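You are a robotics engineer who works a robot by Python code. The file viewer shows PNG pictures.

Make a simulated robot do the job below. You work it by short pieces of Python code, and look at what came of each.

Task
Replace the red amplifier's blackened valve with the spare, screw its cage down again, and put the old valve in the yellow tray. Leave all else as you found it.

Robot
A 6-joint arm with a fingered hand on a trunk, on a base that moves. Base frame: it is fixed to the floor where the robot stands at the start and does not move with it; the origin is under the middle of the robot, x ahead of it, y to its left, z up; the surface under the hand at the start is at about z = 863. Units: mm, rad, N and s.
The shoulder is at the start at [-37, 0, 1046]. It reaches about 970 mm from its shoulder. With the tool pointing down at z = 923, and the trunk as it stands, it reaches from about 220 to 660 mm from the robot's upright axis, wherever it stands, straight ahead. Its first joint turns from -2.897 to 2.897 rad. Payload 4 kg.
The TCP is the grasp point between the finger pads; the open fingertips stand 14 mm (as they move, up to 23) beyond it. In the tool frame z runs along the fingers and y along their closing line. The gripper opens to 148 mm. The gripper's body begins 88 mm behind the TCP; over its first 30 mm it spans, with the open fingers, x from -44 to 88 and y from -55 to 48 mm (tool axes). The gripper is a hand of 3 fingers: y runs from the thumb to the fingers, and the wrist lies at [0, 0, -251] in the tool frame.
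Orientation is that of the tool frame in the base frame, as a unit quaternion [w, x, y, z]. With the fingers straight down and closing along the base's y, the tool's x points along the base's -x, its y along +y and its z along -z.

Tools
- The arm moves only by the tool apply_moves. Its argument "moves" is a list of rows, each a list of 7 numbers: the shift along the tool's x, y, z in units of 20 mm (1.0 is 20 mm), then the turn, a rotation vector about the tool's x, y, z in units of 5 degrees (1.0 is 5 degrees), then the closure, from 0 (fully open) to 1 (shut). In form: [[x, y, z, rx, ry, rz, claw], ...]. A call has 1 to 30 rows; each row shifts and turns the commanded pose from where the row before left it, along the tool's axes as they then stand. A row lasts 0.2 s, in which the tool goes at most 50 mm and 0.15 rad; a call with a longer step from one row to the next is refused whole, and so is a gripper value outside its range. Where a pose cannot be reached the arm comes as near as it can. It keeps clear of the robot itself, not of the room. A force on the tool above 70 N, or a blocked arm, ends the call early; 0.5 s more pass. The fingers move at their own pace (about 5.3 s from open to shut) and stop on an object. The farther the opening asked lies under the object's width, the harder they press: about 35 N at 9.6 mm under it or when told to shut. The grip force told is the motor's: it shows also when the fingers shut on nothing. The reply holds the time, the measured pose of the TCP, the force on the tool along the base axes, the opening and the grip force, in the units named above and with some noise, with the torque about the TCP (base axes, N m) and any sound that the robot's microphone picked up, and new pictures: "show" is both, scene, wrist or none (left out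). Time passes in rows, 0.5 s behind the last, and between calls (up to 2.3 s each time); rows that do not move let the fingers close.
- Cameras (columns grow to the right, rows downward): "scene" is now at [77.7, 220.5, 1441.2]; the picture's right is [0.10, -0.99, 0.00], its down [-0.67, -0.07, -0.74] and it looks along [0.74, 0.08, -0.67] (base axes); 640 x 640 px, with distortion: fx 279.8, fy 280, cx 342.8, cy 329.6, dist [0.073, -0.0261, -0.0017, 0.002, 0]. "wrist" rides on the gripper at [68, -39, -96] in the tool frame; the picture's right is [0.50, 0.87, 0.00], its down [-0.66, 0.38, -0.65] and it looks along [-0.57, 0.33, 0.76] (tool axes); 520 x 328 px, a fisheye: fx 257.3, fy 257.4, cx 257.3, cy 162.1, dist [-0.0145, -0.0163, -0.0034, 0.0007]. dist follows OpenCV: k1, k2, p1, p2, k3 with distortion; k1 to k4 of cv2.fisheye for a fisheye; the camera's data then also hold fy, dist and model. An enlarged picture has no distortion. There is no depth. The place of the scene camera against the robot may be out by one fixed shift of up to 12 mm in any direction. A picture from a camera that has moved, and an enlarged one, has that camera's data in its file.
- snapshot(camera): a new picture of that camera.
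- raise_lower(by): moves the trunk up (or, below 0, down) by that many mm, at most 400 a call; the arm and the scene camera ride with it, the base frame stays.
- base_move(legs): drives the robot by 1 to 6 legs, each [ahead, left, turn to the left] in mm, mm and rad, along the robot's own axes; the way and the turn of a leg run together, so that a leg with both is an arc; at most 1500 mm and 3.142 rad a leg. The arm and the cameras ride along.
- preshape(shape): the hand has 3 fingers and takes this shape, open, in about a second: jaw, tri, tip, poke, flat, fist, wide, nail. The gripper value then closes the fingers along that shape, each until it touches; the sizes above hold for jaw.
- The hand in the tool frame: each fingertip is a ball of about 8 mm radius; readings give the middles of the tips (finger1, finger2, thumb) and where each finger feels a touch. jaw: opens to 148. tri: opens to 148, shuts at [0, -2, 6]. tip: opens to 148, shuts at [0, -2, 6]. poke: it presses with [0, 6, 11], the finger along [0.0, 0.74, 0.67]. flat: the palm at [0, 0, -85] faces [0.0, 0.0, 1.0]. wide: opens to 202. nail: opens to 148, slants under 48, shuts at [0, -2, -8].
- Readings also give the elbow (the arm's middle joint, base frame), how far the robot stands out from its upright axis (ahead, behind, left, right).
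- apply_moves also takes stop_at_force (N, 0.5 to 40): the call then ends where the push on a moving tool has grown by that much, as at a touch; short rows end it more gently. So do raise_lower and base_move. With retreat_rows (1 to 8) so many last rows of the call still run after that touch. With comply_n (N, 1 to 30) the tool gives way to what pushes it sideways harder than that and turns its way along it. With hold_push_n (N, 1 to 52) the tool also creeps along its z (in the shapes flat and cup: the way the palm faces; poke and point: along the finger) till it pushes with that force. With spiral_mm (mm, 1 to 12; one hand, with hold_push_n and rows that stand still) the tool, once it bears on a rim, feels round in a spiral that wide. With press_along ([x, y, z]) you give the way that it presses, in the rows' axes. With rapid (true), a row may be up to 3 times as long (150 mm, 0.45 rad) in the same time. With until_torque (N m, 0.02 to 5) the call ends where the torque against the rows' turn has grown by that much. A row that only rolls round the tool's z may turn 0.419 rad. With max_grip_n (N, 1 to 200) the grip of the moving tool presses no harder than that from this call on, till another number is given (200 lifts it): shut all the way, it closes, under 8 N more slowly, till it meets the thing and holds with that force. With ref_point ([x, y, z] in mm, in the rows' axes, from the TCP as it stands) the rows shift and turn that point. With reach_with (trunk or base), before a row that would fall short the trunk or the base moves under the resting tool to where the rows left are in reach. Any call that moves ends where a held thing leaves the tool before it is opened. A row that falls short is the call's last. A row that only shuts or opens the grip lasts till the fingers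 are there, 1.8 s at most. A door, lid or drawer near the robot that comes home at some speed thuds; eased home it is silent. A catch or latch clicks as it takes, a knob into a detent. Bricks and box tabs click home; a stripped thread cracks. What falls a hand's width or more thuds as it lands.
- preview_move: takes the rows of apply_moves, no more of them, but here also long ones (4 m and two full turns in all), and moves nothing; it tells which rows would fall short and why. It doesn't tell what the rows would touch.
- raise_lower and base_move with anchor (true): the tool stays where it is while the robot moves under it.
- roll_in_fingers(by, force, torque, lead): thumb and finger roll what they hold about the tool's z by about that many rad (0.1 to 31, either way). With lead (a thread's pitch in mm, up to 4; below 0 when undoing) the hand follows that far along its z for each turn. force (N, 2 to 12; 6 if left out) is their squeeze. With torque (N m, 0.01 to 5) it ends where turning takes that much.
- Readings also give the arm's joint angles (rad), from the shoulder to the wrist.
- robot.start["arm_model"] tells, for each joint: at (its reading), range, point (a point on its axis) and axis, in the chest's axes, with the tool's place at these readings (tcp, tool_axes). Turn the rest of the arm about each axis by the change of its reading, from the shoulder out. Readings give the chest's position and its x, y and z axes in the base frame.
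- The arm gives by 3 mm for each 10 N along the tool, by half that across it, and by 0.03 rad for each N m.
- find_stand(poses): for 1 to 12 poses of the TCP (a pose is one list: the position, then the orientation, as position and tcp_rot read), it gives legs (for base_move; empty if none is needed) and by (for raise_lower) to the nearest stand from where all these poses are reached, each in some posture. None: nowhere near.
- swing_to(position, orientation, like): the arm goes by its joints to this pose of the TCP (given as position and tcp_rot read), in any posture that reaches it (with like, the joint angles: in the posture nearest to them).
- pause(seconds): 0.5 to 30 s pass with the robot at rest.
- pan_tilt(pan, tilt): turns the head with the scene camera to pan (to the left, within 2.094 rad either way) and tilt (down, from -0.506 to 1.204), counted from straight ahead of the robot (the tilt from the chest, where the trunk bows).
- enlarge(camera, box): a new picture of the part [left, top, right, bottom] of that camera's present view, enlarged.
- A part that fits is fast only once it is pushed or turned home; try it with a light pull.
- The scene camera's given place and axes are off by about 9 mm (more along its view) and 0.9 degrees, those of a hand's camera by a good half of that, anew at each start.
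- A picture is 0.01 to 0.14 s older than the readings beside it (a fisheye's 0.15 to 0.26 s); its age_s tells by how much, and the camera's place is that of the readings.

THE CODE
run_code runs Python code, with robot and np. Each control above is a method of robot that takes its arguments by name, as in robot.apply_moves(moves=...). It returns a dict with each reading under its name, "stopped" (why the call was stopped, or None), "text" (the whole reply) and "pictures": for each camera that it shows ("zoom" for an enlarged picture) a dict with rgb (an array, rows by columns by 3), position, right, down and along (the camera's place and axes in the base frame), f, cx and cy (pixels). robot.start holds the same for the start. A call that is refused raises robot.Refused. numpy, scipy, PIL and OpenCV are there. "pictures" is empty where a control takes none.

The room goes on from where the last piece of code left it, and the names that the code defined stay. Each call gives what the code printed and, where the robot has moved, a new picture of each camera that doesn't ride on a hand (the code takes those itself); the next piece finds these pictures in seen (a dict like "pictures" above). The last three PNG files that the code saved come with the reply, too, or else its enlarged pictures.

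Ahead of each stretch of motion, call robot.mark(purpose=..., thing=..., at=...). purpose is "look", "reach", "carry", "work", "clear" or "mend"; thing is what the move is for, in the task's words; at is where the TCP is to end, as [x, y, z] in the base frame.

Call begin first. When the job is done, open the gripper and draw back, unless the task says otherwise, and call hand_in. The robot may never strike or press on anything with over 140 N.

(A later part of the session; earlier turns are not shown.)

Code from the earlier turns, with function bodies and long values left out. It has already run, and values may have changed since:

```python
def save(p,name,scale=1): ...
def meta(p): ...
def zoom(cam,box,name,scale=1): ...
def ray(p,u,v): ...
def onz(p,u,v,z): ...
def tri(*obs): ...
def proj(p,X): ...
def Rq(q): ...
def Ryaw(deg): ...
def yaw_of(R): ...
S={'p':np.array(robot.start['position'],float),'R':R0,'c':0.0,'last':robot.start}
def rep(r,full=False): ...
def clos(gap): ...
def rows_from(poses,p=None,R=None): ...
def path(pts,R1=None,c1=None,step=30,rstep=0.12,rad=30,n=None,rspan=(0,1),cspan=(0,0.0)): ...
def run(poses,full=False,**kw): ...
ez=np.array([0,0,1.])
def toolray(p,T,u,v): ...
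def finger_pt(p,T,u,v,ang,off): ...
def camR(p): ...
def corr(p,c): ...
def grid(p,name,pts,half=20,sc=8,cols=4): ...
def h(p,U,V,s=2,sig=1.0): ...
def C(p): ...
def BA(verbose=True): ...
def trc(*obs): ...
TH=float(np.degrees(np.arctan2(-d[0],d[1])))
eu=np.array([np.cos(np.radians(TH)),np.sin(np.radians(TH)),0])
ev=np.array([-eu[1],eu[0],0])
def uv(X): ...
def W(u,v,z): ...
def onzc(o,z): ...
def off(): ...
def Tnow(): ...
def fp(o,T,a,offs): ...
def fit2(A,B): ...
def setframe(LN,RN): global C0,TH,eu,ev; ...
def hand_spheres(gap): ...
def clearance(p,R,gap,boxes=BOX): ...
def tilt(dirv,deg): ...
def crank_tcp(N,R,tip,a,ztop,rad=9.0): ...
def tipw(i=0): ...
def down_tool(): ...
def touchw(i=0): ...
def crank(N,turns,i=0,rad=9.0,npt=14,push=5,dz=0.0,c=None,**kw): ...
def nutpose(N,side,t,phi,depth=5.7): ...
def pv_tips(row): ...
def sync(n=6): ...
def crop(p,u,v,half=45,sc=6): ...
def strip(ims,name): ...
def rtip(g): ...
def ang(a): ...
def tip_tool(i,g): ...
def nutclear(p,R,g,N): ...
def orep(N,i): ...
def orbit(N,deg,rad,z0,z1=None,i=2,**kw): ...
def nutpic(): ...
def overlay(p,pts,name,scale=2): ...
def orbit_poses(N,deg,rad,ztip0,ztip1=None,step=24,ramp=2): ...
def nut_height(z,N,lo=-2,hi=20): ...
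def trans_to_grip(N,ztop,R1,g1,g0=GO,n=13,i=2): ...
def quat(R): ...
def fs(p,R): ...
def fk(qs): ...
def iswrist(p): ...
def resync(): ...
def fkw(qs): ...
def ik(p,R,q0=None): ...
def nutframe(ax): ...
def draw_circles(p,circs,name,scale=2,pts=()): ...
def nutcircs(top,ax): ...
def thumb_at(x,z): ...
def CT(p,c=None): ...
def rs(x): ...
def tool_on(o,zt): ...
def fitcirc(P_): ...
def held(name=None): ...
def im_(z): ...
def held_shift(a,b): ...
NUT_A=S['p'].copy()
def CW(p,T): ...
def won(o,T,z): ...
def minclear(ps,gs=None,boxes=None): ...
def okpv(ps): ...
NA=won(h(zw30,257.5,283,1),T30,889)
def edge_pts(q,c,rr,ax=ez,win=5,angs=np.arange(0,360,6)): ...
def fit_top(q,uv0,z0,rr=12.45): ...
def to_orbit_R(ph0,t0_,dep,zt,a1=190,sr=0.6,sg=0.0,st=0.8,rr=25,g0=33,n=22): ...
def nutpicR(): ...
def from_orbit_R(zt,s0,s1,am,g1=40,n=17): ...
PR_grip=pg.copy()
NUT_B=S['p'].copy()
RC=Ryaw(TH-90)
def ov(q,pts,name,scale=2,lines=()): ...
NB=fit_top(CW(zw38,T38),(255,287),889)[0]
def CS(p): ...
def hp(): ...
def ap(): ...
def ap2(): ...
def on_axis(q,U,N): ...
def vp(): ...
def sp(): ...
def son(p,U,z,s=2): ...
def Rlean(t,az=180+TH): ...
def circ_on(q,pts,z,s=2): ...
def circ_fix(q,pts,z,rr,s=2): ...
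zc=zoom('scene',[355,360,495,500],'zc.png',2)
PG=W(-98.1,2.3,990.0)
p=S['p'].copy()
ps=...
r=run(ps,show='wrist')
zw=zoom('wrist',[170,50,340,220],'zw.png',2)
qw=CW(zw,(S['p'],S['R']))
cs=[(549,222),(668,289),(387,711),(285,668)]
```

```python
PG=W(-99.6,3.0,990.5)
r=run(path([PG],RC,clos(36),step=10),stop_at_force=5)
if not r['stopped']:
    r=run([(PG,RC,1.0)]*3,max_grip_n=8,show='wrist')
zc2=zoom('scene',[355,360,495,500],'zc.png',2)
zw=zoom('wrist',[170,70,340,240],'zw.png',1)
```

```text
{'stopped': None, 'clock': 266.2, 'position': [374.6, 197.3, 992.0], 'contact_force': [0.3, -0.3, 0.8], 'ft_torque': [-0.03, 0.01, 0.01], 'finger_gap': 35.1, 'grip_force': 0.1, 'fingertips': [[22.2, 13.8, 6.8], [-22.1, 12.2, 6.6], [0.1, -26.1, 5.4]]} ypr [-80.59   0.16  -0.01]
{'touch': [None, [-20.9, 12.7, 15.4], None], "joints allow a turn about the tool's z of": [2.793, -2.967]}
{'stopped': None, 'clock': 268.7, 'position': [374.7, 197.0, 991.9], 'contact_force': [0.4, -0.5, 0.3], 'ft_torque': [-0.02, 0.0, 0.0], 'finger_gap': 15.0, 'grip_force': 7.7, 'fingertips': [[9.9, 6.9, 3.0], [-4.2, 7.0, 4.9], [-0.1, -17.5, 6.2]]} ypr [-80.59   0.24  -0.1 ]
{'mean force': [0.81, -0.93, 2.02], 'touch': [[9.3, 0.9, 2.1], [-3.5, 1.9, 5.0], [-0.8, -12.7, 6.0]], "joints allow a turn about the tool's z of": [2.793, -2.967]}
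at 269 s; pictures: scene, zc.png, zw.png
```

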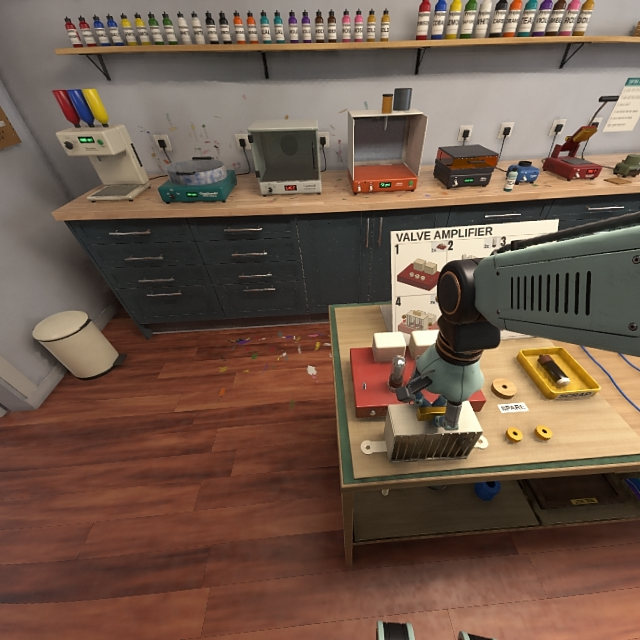

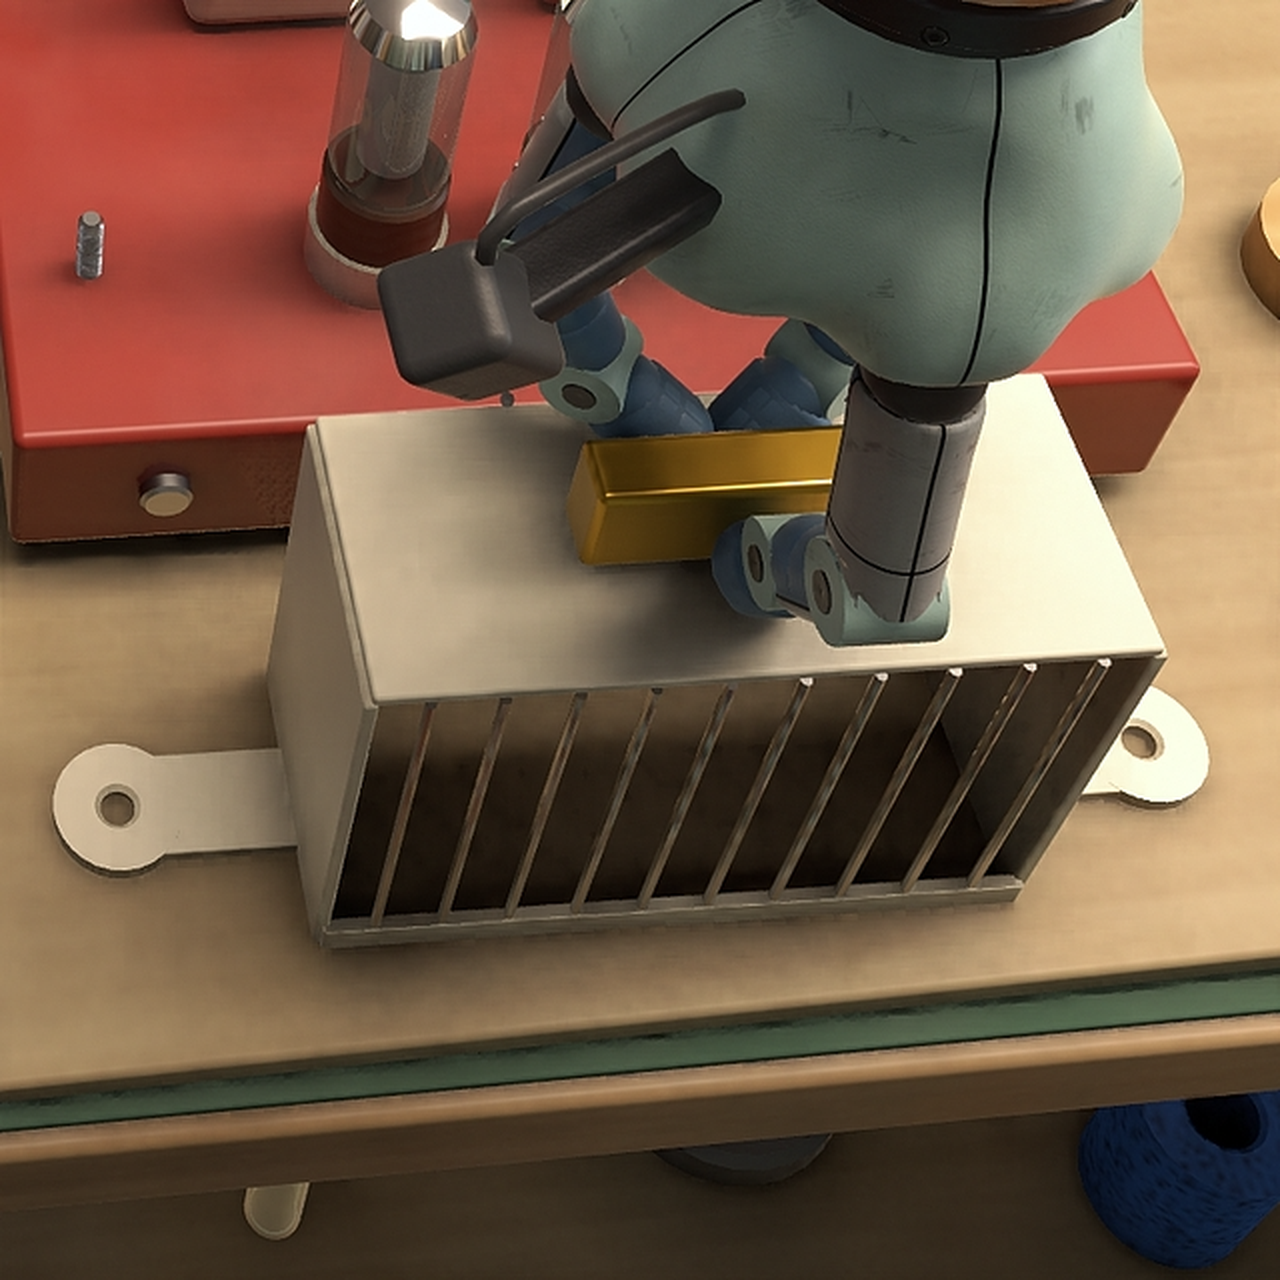

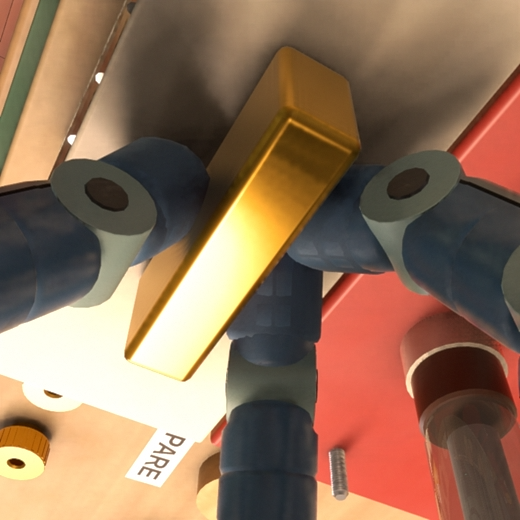

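```python
zw_ref=zw
PCt=W(4.0,0.0,1042.5)
robot.mark(purpose='carry',thing='cage',at=[float(x) for x in PCt])
pts=[np.r_[PG[:2],1158], np.r_[PCt[:2],1158], np.r_[PCt[:2],1140]]
ps=path(pts,RC,1.0,step=17,rad=22)
print(np.round([uv(q[0]) for q in ps],0)); okpv(ps)
k=next(i for i,q in enumerate(ps) if q[0][2]>1025)
r=run(ps[:k+1],max_grip_n=8)
zc3=zoom('scene',[355,345,505,495],'zc.png',2)
zw=zoom('wrist',[170,70,340,240],'zw.png',1)
```

```text
[[-100.    3.  997.]
 [-100.    3. 1004.]
 [-100.    3. 1014.]
 [-100.    3. 1025.]
 [-100.    3. 1038.]
 [-100.    3. 1051.]
 [-100.    3. 1066.]
 [-100.    3. 1081.]
 [-100.    3. 1097.]
 [-100.    3. 1113.]
 [-100.    3. 1129.]
 [ -98.    3. 1145.]
 [ -87.    3. 1157.]
 [ -72.    2. 1158.]
 [ -57.    2. 1158.]
 [ -42.    1. 1158.]
 [ -28.    1. 1158.]
 [ -16.    1. 1158.]
 [  -5.    0. 1158.]
 [   3.    0. 1154.]
 [   4.    0. 1146.]
 [   4.    0. 1140.]]
22 every row is in reach
{'stopped': None, 'clock': 270.0, 'position': [373.8, 196.5, 1025.5], 'contact_force': [-0.4, -0.1, -1.9], 'ft_torque': [-0.02, -0.02, 0.0], 'finger_gap': 13.9, 'grip_force': 8.2, 'fingertips': [[10.8, 6.1, 3.6], [-4.1, 6.2, 5.6], [-0.4, -19.0, 6.6]]} ypr [-80.59   0.16  -0.01]
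{'touch': [[10.4, 0.0, 4.0], [-4.7, 0.4, 6.3], [-0.1, -14.0, 5.9]], "joints allow a turn about the tool's z of": [2.793, -2.967]}
at 270 s; pictures: scene, zc.png, zw.png
```

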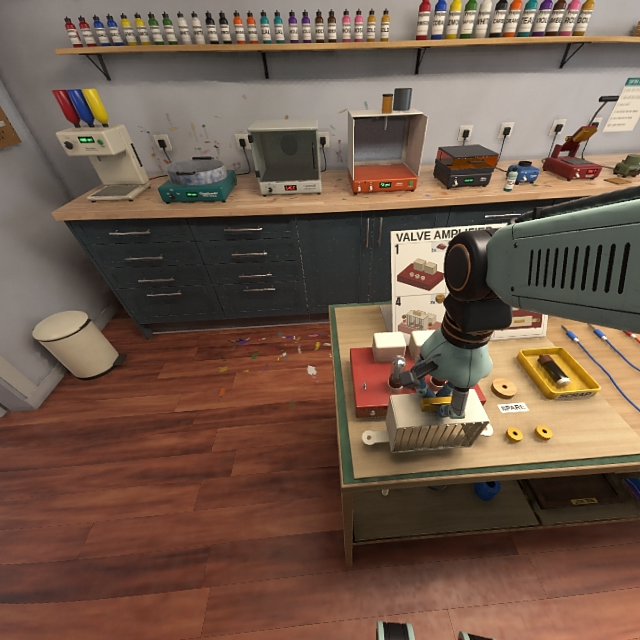

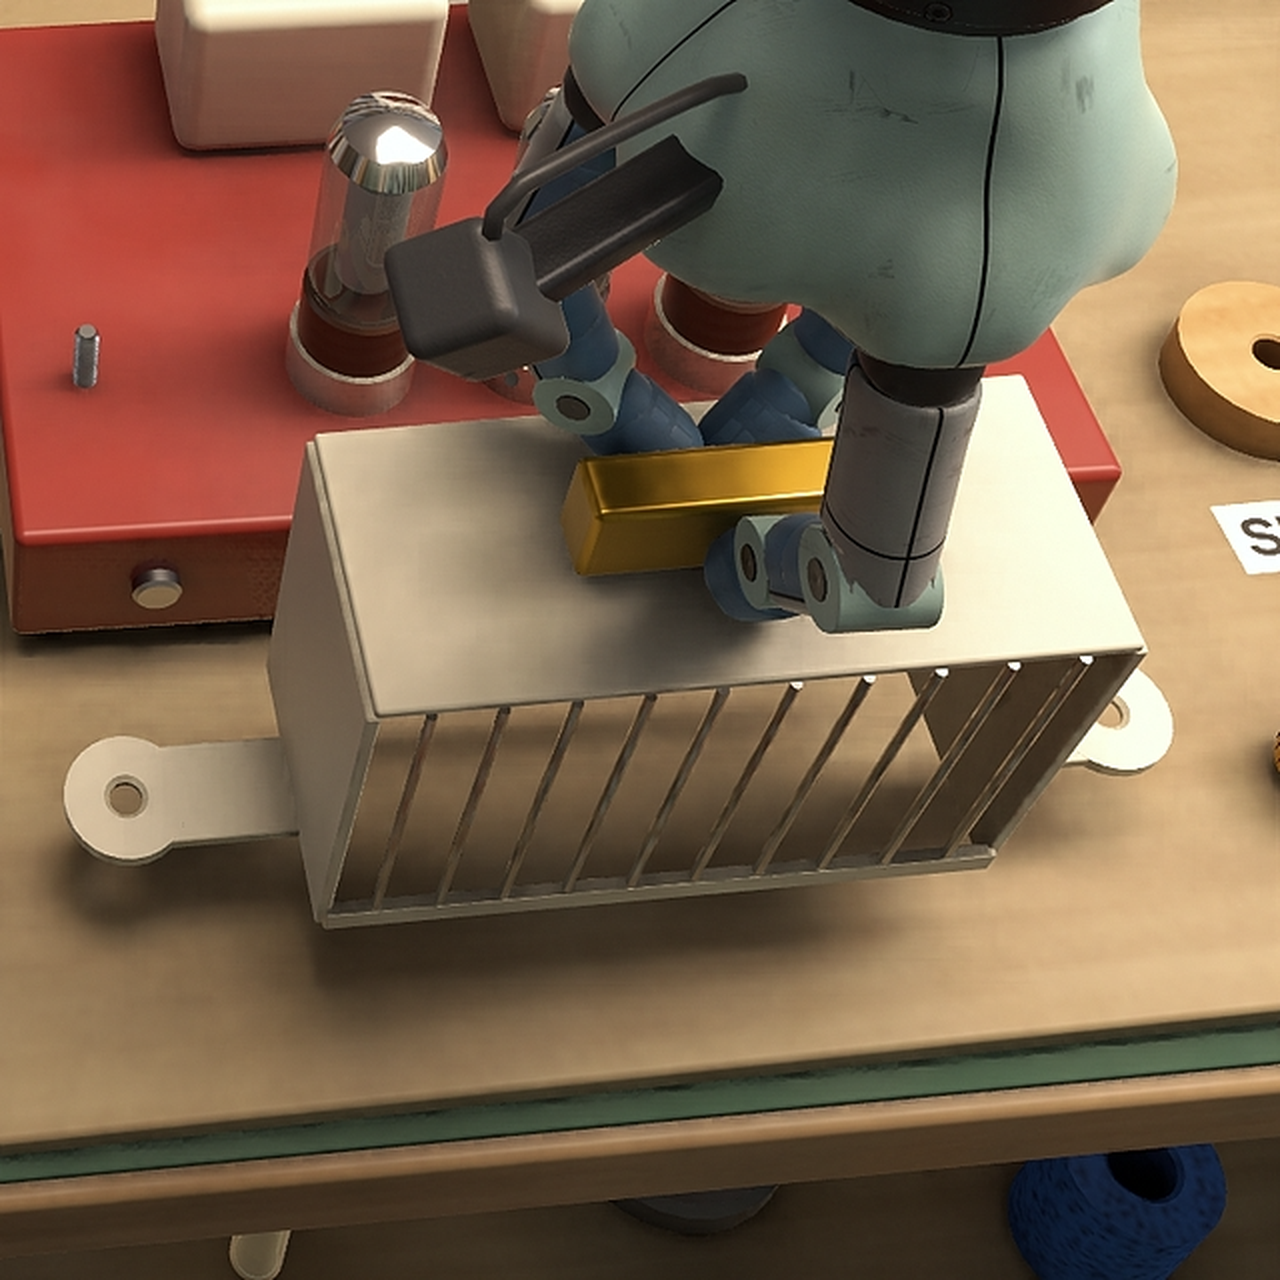

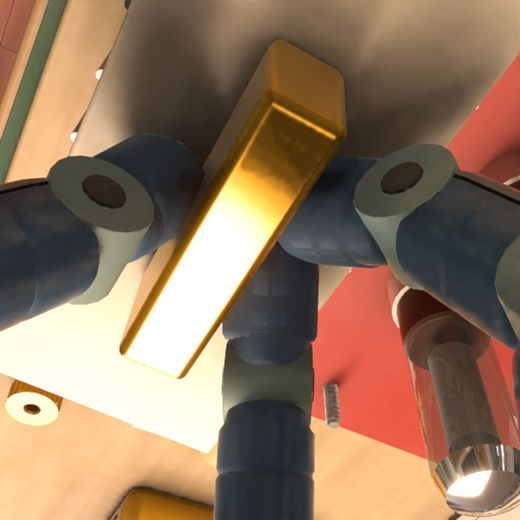

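```python
from scipy.optimize import least_squares
from scipy.spatial.transform import Rotation as Rot
rest={'hl':((128,797),877),'hr':((1146,728),877),'bl':((326,409),976.6),'br':((1048,363),976.6),'fr':((1171,637),976.6),'fl':((388,692),976.6),'dl':((332,937),873.5),'dr':((1026,890),873.5)}
Pr={k:son(zc,u,z) for k,(u,z) in rest.items()}
c0=(Pr['hl']+Pr['hr'])/2; d=Pr['hl']-Pr['hr']; y0=np.arctan2(-d[0],d[1]); R0=Rot.from_euler('z',y0)
CM={k:R0.inv().apply(p-c0) for k,p in Pr.items()}
for k,v in CM.items(): print(k,np.round(v,1))
def cagefit(z,obs,guess,s=2,wz=0.5,zprior=None):
    q=CS(z)
    def res(x):
        R=Rot.from_euler('ZYX',x[3:],degrees=True)
        e=[(proj(q,x[:3]+R.apply(CM[k]))-(np.array(u)+0.5)/s+0.5) for k,u in obs.items()]
        return np.r_[np.ravel(e),wz*(x[2]-(guess[2] if zprior is None else zprior))]
    o=least_squares(res,np.r_[guess,TH,0,0]); x=o.x; R=Rot.from_euler('ZYX',x[3:],degrees=True)
    print('centre',np.round(x[:3],1),'uv',np.round(uv(x[:3]),1),'yaw-TH,pitch,roll',np.round(x[3:]-[TH,0,0],2),'rms',np.round(np.std(o.fun),2))
    print(' holes',np.round(uv(x[:3]+R.apply(CM['hl'])),1),np.round(uv(x[:3]+R.apply(CM['hr'])),1))
    return x[:3],R
cc,Rc=cagefit(zc3,{'hl':(126,795),'hr':(1111,712),'bl':(314,434),'br':(1024,374),'fr':(1143,647),'fl':(377,713)},c0+ez*34.5)
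print(uv(S['p']))
```

```text
hl [ -0.  112.1   0. ]
hr [  -0.  -112.1    0. ]
bl [29.6 73.6 99.6]
br [ 29.9 -72.9  99.6]
fr [-29.2 -72.6  99.6]
fl [-29.7  73.4  99.6]
dl [-30.9  73.2  -3.5]
dr [-31.2 -74.1  -3.5]
centre [375.8 196.5 910.3] uv [-98.7   1.8 910.3] yaw-TH,pitch,roll [ 0.64 -3.81 -1.22] rms 0.39
 holes [-99.8 113.9 907.9] [ -97.6 -110.3  912.6]
[ -99.6     3.   1025.18]
at 270 s; pictures: none, as the robot has not moved
```

```python
cc,Rc=cagefit(zc3,{'hl':(126,795),'hr':(1111,712),'bl':(314,434),'br':(1024,374),'fr':(1143,647),'fl':(377,713),'dl':(326,927),'dr':(993,865)},c0+ez*34.5)
SL=son(zc,(92,217),945); SR=son(zc,(1060,161),945); SM=(SL+SR)/2
Rtgt=Rot.from_euler('z',np.arctan2(-(SL-SR)[0],(SL-SR)[1]))
def hand_for(cc,Rc,zc_):
    D=Rtgt*Rc.inv()
    return np.r_[SM[:2],zc_]+D.apply(S['p']-cc), D*S['R']
pA,RA=hand_for(cc,Rc,1028.)
print(uv(pA))
pts=[np.r_[PG[:2],1160], np.r_[pA[:2],1160], pA]
ps=path(pts,RA,1.0,step=17,rad=22,rspan=(0.1,0.8))
print(np.round([uv(q[0]) for q in ps],0)); okpv(ps)
r=run(ps,max_grip_n=8)
zc4=zoom('scene',[345,270,505,430],'zc.png',2)
zw=zoom('wrist',[170,70,340,240],'zw.png',1)
```

```text
centre [376.3 196.4 910. ] uv [-98.2   1.6 910. ] yaw-TH,pitch,roll [ 0.72 -3.96 -1.28] rms 0.7
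 holes [-99.5 113.7 907.5] [ -97.  -110.5  912.5]
[   6.89   -0.89 1143.02]
[[-100.    3. 1032.]
 [-100.    3. 1040.]
 [-100.    3. 1051.]
 [-100.    3. 1063.]
 [-100.    3. 1077.]
 [-100.    3. 1091.]
 [-100.    3. 1107.]
 [-100.    3. 1123.]
 [ -99.    3. 1140.]
 [ -93.    3. 1155.]
 [ -78.    2. 1160.]
 [ -61.    2. 1160.]
 [ -45.    1. 1160.]
 [ -31.    0. 1160.]
 [ -17.   -0. 1160.]
 [  -5.   -0. 1160.]
 [   5.   -1. 1158.]
 [   7.   -1. 1149.]
 [   7.   -1. 1143.]]
19 every row is in reach
{'stopped': None, 'clock': 274.2, 'position': [480.4, 212.4, 1143.0], 'contact_force': [0.0, 0.7, -2.5], 'ft_torque': [-0.02, 0.01, -0.04], 'finger_gap': 14.0, 'grip_force': 8.0, 'fingertips': [[10.8, 6.1, 3.6], [-4.1, 6.2, 5.6], [-0.4, -19.0, 6.6]]} ypr [-108.75   -4.18 -179.6 ]
{'touch': [[11.1, -0.2, 3.9], [-4.1, -0.2, 6.7], [-0.1, -14.1, 6.2]], "joints allow a turn about the tool's z of": [2.967, -2.967]}
at 274 s; pictures: scene, zc.png, zw.png
```

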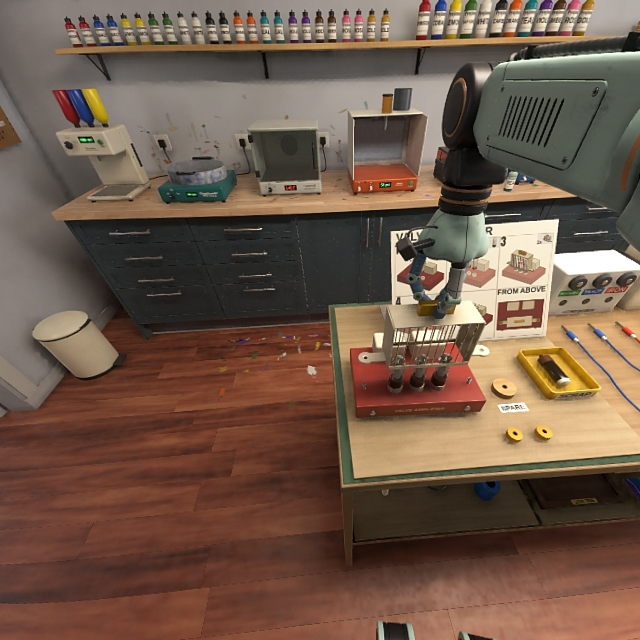

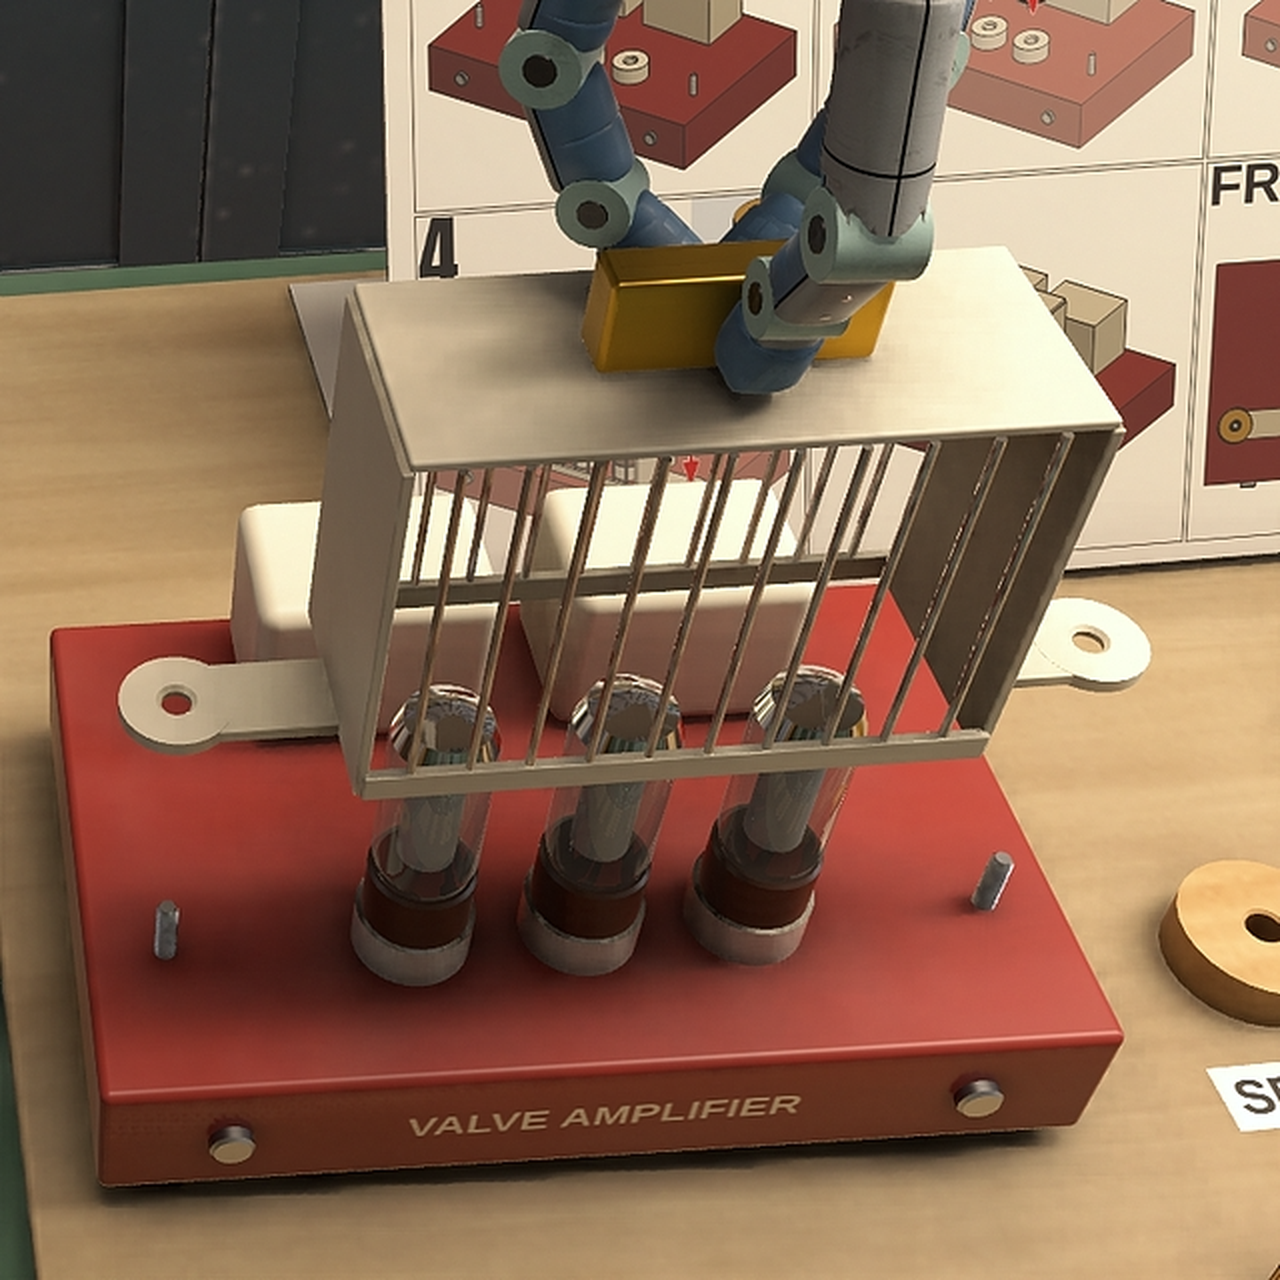

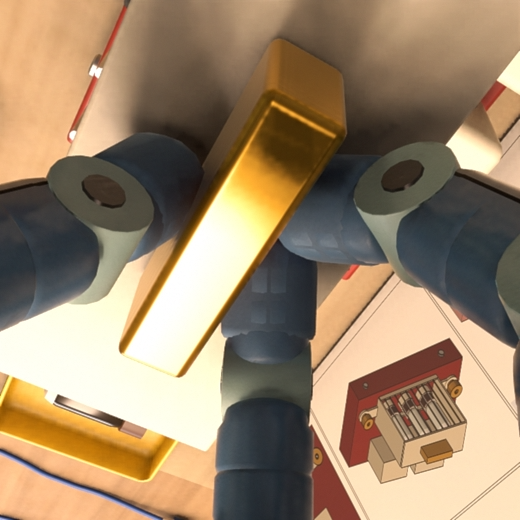

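```python
cc,Rc=cagefit(zc4,{'hl':(176,698),'hr':(1090,638),'bl':(355,284),'br':(1005,246),'fr':(1123,425),'fl':(414,467),'dl':(360,799),'dr':(983,754)},np.r_[SM[:2],1028.])
print(uv(son(zc4,(167,907),945)),uv(son(zc4,(1002,857),945)),uv(SL),uv(SR))
```

```text
centre [ 474.8  213.4 1026.9] uv [   1.7    1.8 1026.9] yaw-TH,pitch,roll [ 1.1  -0.9   0.26] rms 0.53
 holes [  -0.5  113.9 1027.4] [   3.8 -110.3 1026.4]
[ -0.34 112.66 945.  ] [   0.25 -111.43  945.  ] [  0.24 112.26 945.  ] [   0.28 -111.73  945.  ]
at 274 s; pictures: none, as the robot has not moved
```

```python
pB,RB=hand_for(cc,Rc,954.)
print(uv(pB))
r=run(path([pB],RB,1.0,step=12),max_grip_n=8,stop_at_force=3)
zc5=zoom('scene',[345,290,495,440],'zc.png',2)
zl=zoom('scene',[345,360,385,400],'zl.png',1); zr=zoom('scene',[452,354,492,394],'zr.png',1)
```

```text
[   7.23   -2.02 1070.01]
{'stopped': None, 'clock': 277.6, 'position': [480.4, 211.0, 1070.5], 'contact_force': [-0.1, 0.1, -2.7], 'ft_torque': [-0.02, 0.03, -0.02], 'finger_gap': 14.0, 'grip_force': 7.9, 'fingertips': [[10.8, 6.1, 3.6], [-4.1, 6.2, 5.6], [-0.4, -19.0, 6.6]]} ypr [-107.53   -5.07 -179.53]
{'touch': [[11.5, 0.3, 3.3], [-3.9, -0.5, 6.2], [-0.2, -13.8, 5.9]], "joints allow a turn about the tool's z of": [2.793, -2.967]}
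at 278 s; pictures: scene, zc.png, zl.png, zr.png
```

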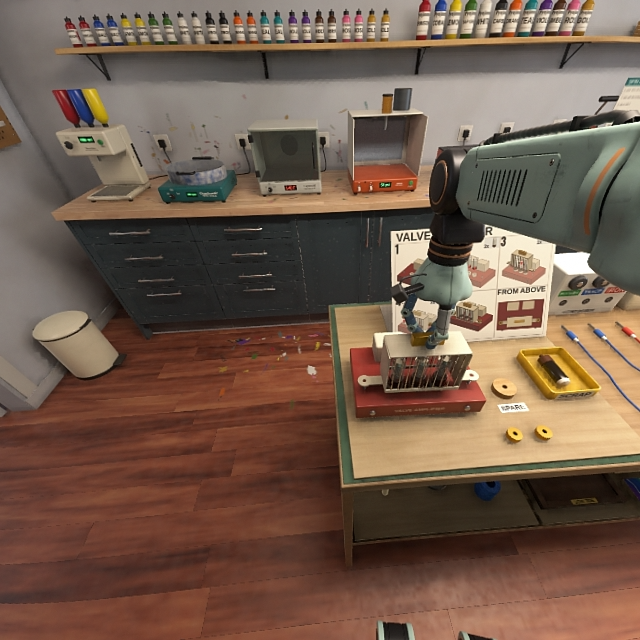

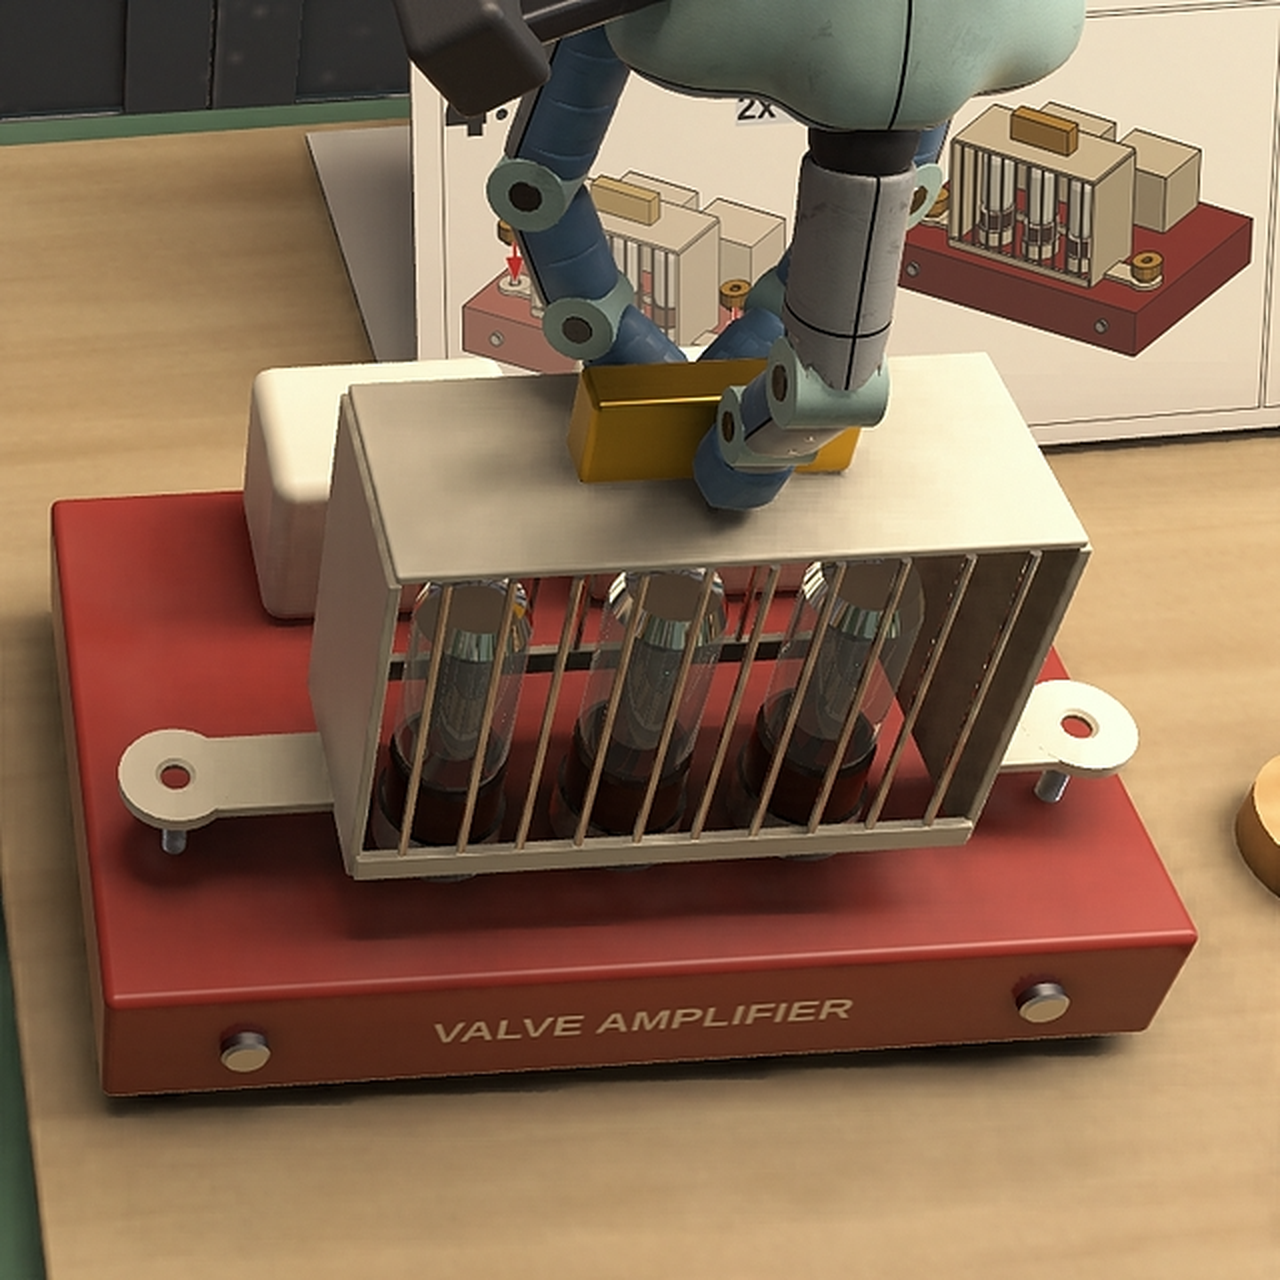

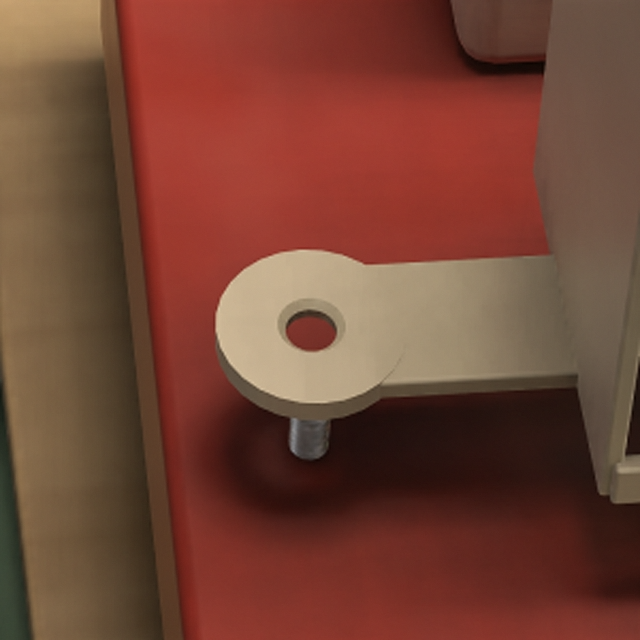

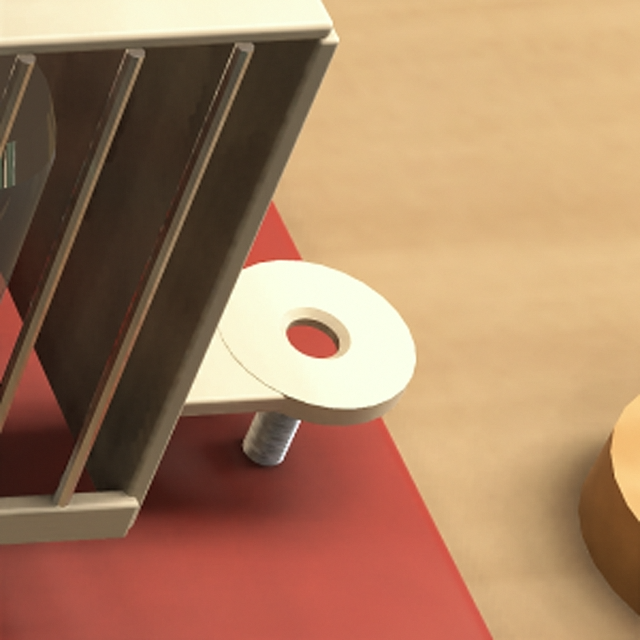

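```python
cc,Rc=cagefit(zc5,{'hl':(176,772.5),'hr':(1079,722),'bl':(349,384),'br':(987,352),'fr':(1087,543),'fl':(398,580),'dl':(355,879),'dr':(964,843)},np.r_[SM[:2],954.])
for z in (952,954,956):
    print(z,uv(son(zl,(311.5,324),z,1)),uv(son(zr,(318,333),z,1)))
print('stud feet',uv(son(zl,(308.5,446),925,1)),uv(son(zr,(264,450),925,1)))
```

```text
centre [473.5 212.1 954.4] uv [  0.2   0.8 954.4] yaw-TH,pitch,roll [-0.05  0.15  0.16] rms 0.64
 holes [  0.3 112.9 954.7] [   0.1 -111.3  954. ]
952 [  1.73 112.58 952.  ] [   1.13 -113.05  952.  ]
954 [  0.23 112.84 954.  ] [  -0.37 -111.84  954.  ]
956 [ -1.27 113.1  956.  ] [  -1.87 -110.64  956.  ]
stud feet [ -0.4 112.2 925. ] [   0.14 -112.38  925.  ]
at 278 s; pictures: none, as the robot has not moved
```

```python
p=S['p']-ev*0.6-eu*0.2
ps=[(p-ez*d,RB,1.0) for d in (2.5,5.5,9,13,17,20.5,23.5,25.5,27,28.5)]
r=run(ps,max_grip_n=8,stop_at_force=3.5)
if r['stopped']: sync()
zc5=zoom('scene',[345,290,495,440],'zc.png',2)
zl=zoom('scene',[345,360,385,400],'zl.png',1); zr=zoom('scene',[452,354,492,394],'zr.png',1)
```

```text
{'stopped': "stopped in row 10: the force on the tool changed by as much as was asked; the commanded pose now lies on the row's line, as far along as the tool got", 'clock': 280.3, 'position': [480.4, 210.0, 1045.1], 'contact_force': [0.2, 1.7, -1.2], 'ft_torque': [-0.05, -0.02, -0.01], 'finger_gap': 14.5, 'grip_force': 8.2, 'fingertips': [[10.8, 6.1, 3.6], [-4.1, 6.2, 5.6], [-0.4, -19.0, 6.6]]} ypr [-107.53   -5.07 -179.53]
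{'touch': [[11.1, 0.4, 4.4], [-3.6, 0.7, 6.3], [-0.1, -13.4, 5.9]], "joints allow a turn about the tool's z of": [2.793, -2.967], 'stopped in row 10': "the force on the tool changed by as much as was asked; the commanded pose now lies on the row's line, as far along as the tool got"}
STOPPED stopped in row 10: the force on the tool changed by as much as was asked; the commanded pose now lies on the row's line, as far along as the tool got
sync [ 479.88  210.32 1044.3 ] was [ 480.4  210.  1045.1] meas [480.4, 210.0, 1045.1]
at 280 s; pictures: scene, zc.png, zl.png, zr.png
```

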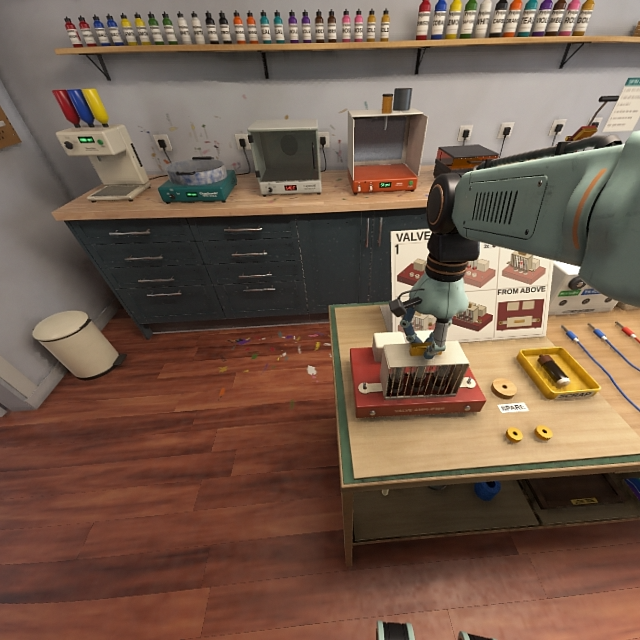

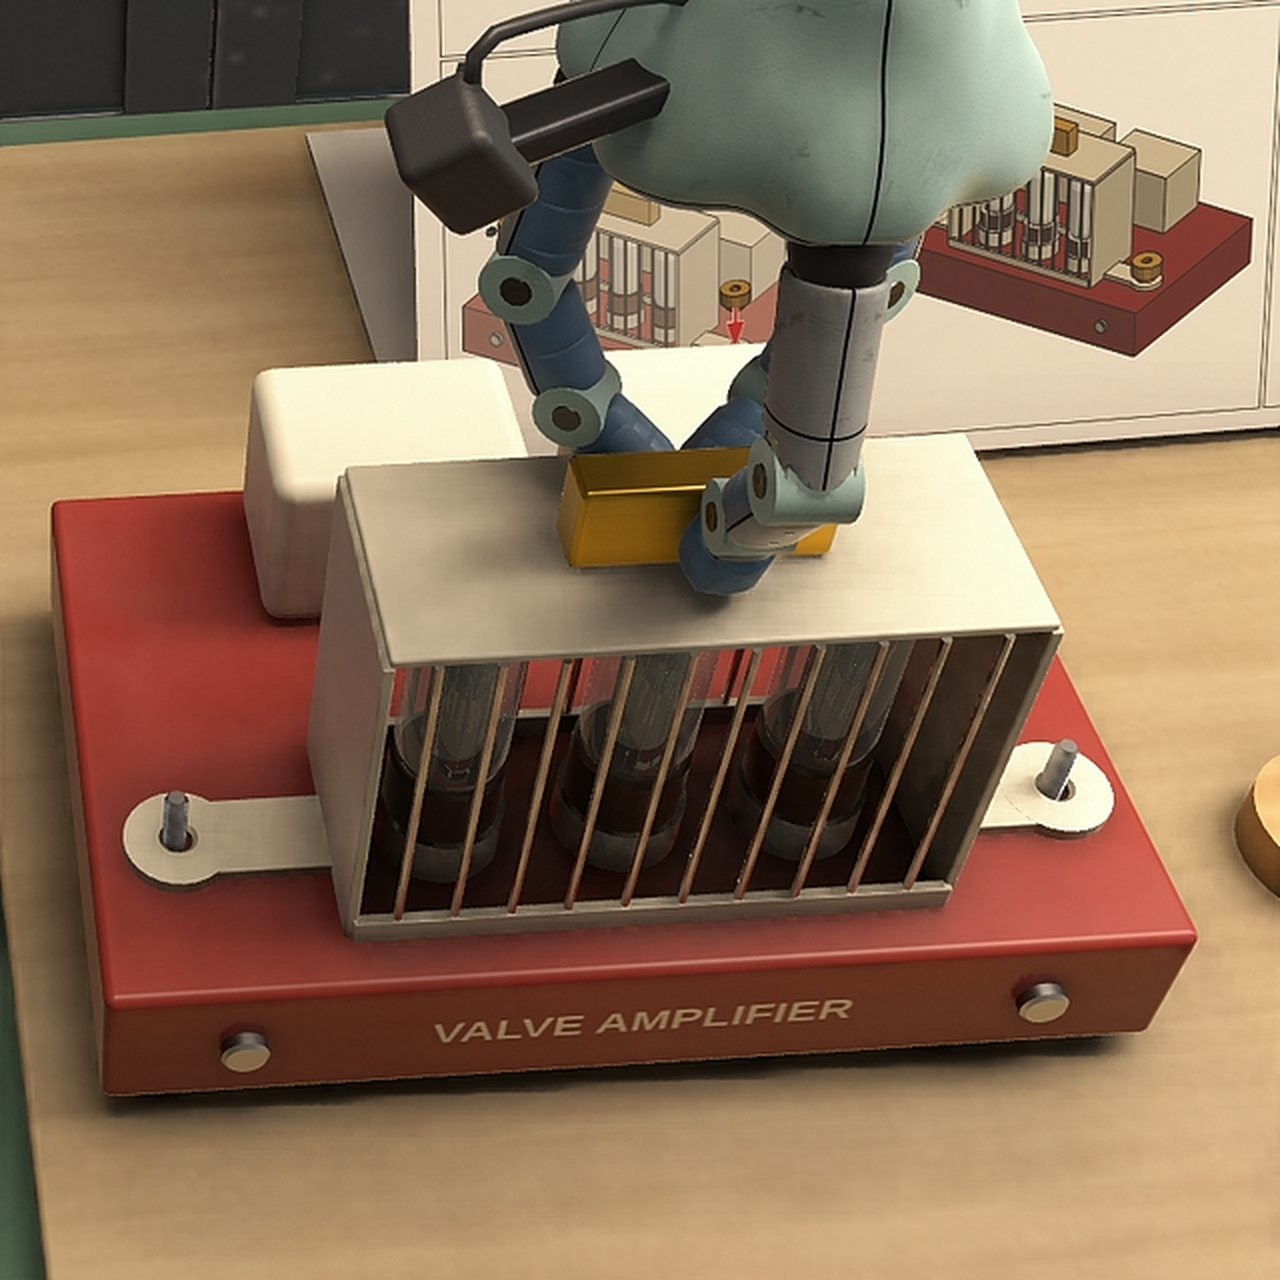

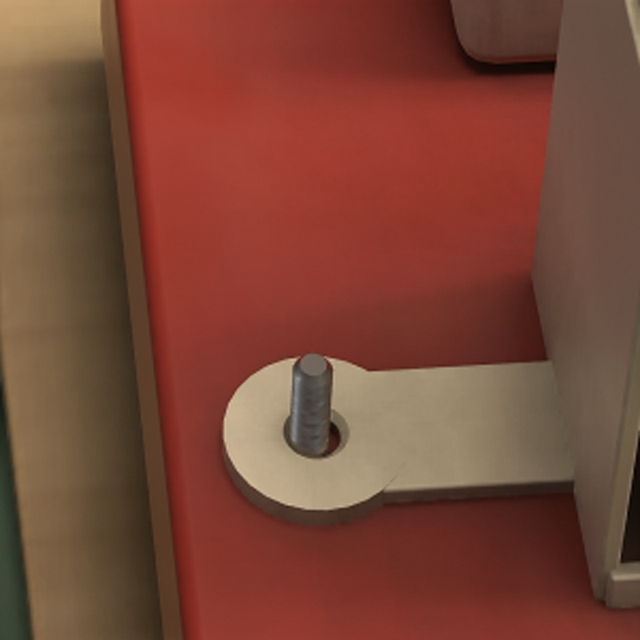

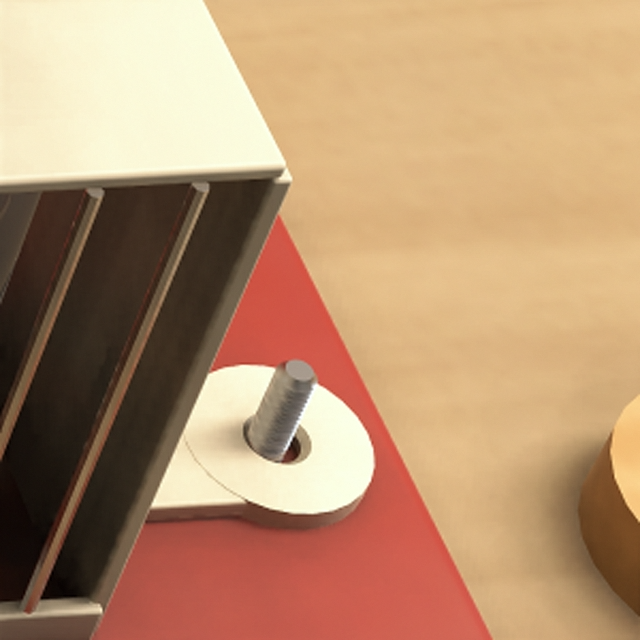

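```python
zn=zoom('scene',[500,405,560,465],'zn.png',2)
print(NUT_A,NUT_B,NA,NB,PR_grip)
SL=son(zl,(313,362),945,1); SR=son(zr,(298,370),945,1); print(SL,SR,uv(SL),uv(SR))
```

```text
[415.98 -35.66 887.55] [405.17  21.21 887.28] [416.23 -35.73 889.  ] [406.79  21.16 889.  ] [493.02 100.89 950.29]
[454.66 322.   945.  ] [491.9  101.27 945.  ] [  0.09 112.27 945.  ] [  -0.21 -111.58  945.  ]
at 280 s; pictures: zn.png
```

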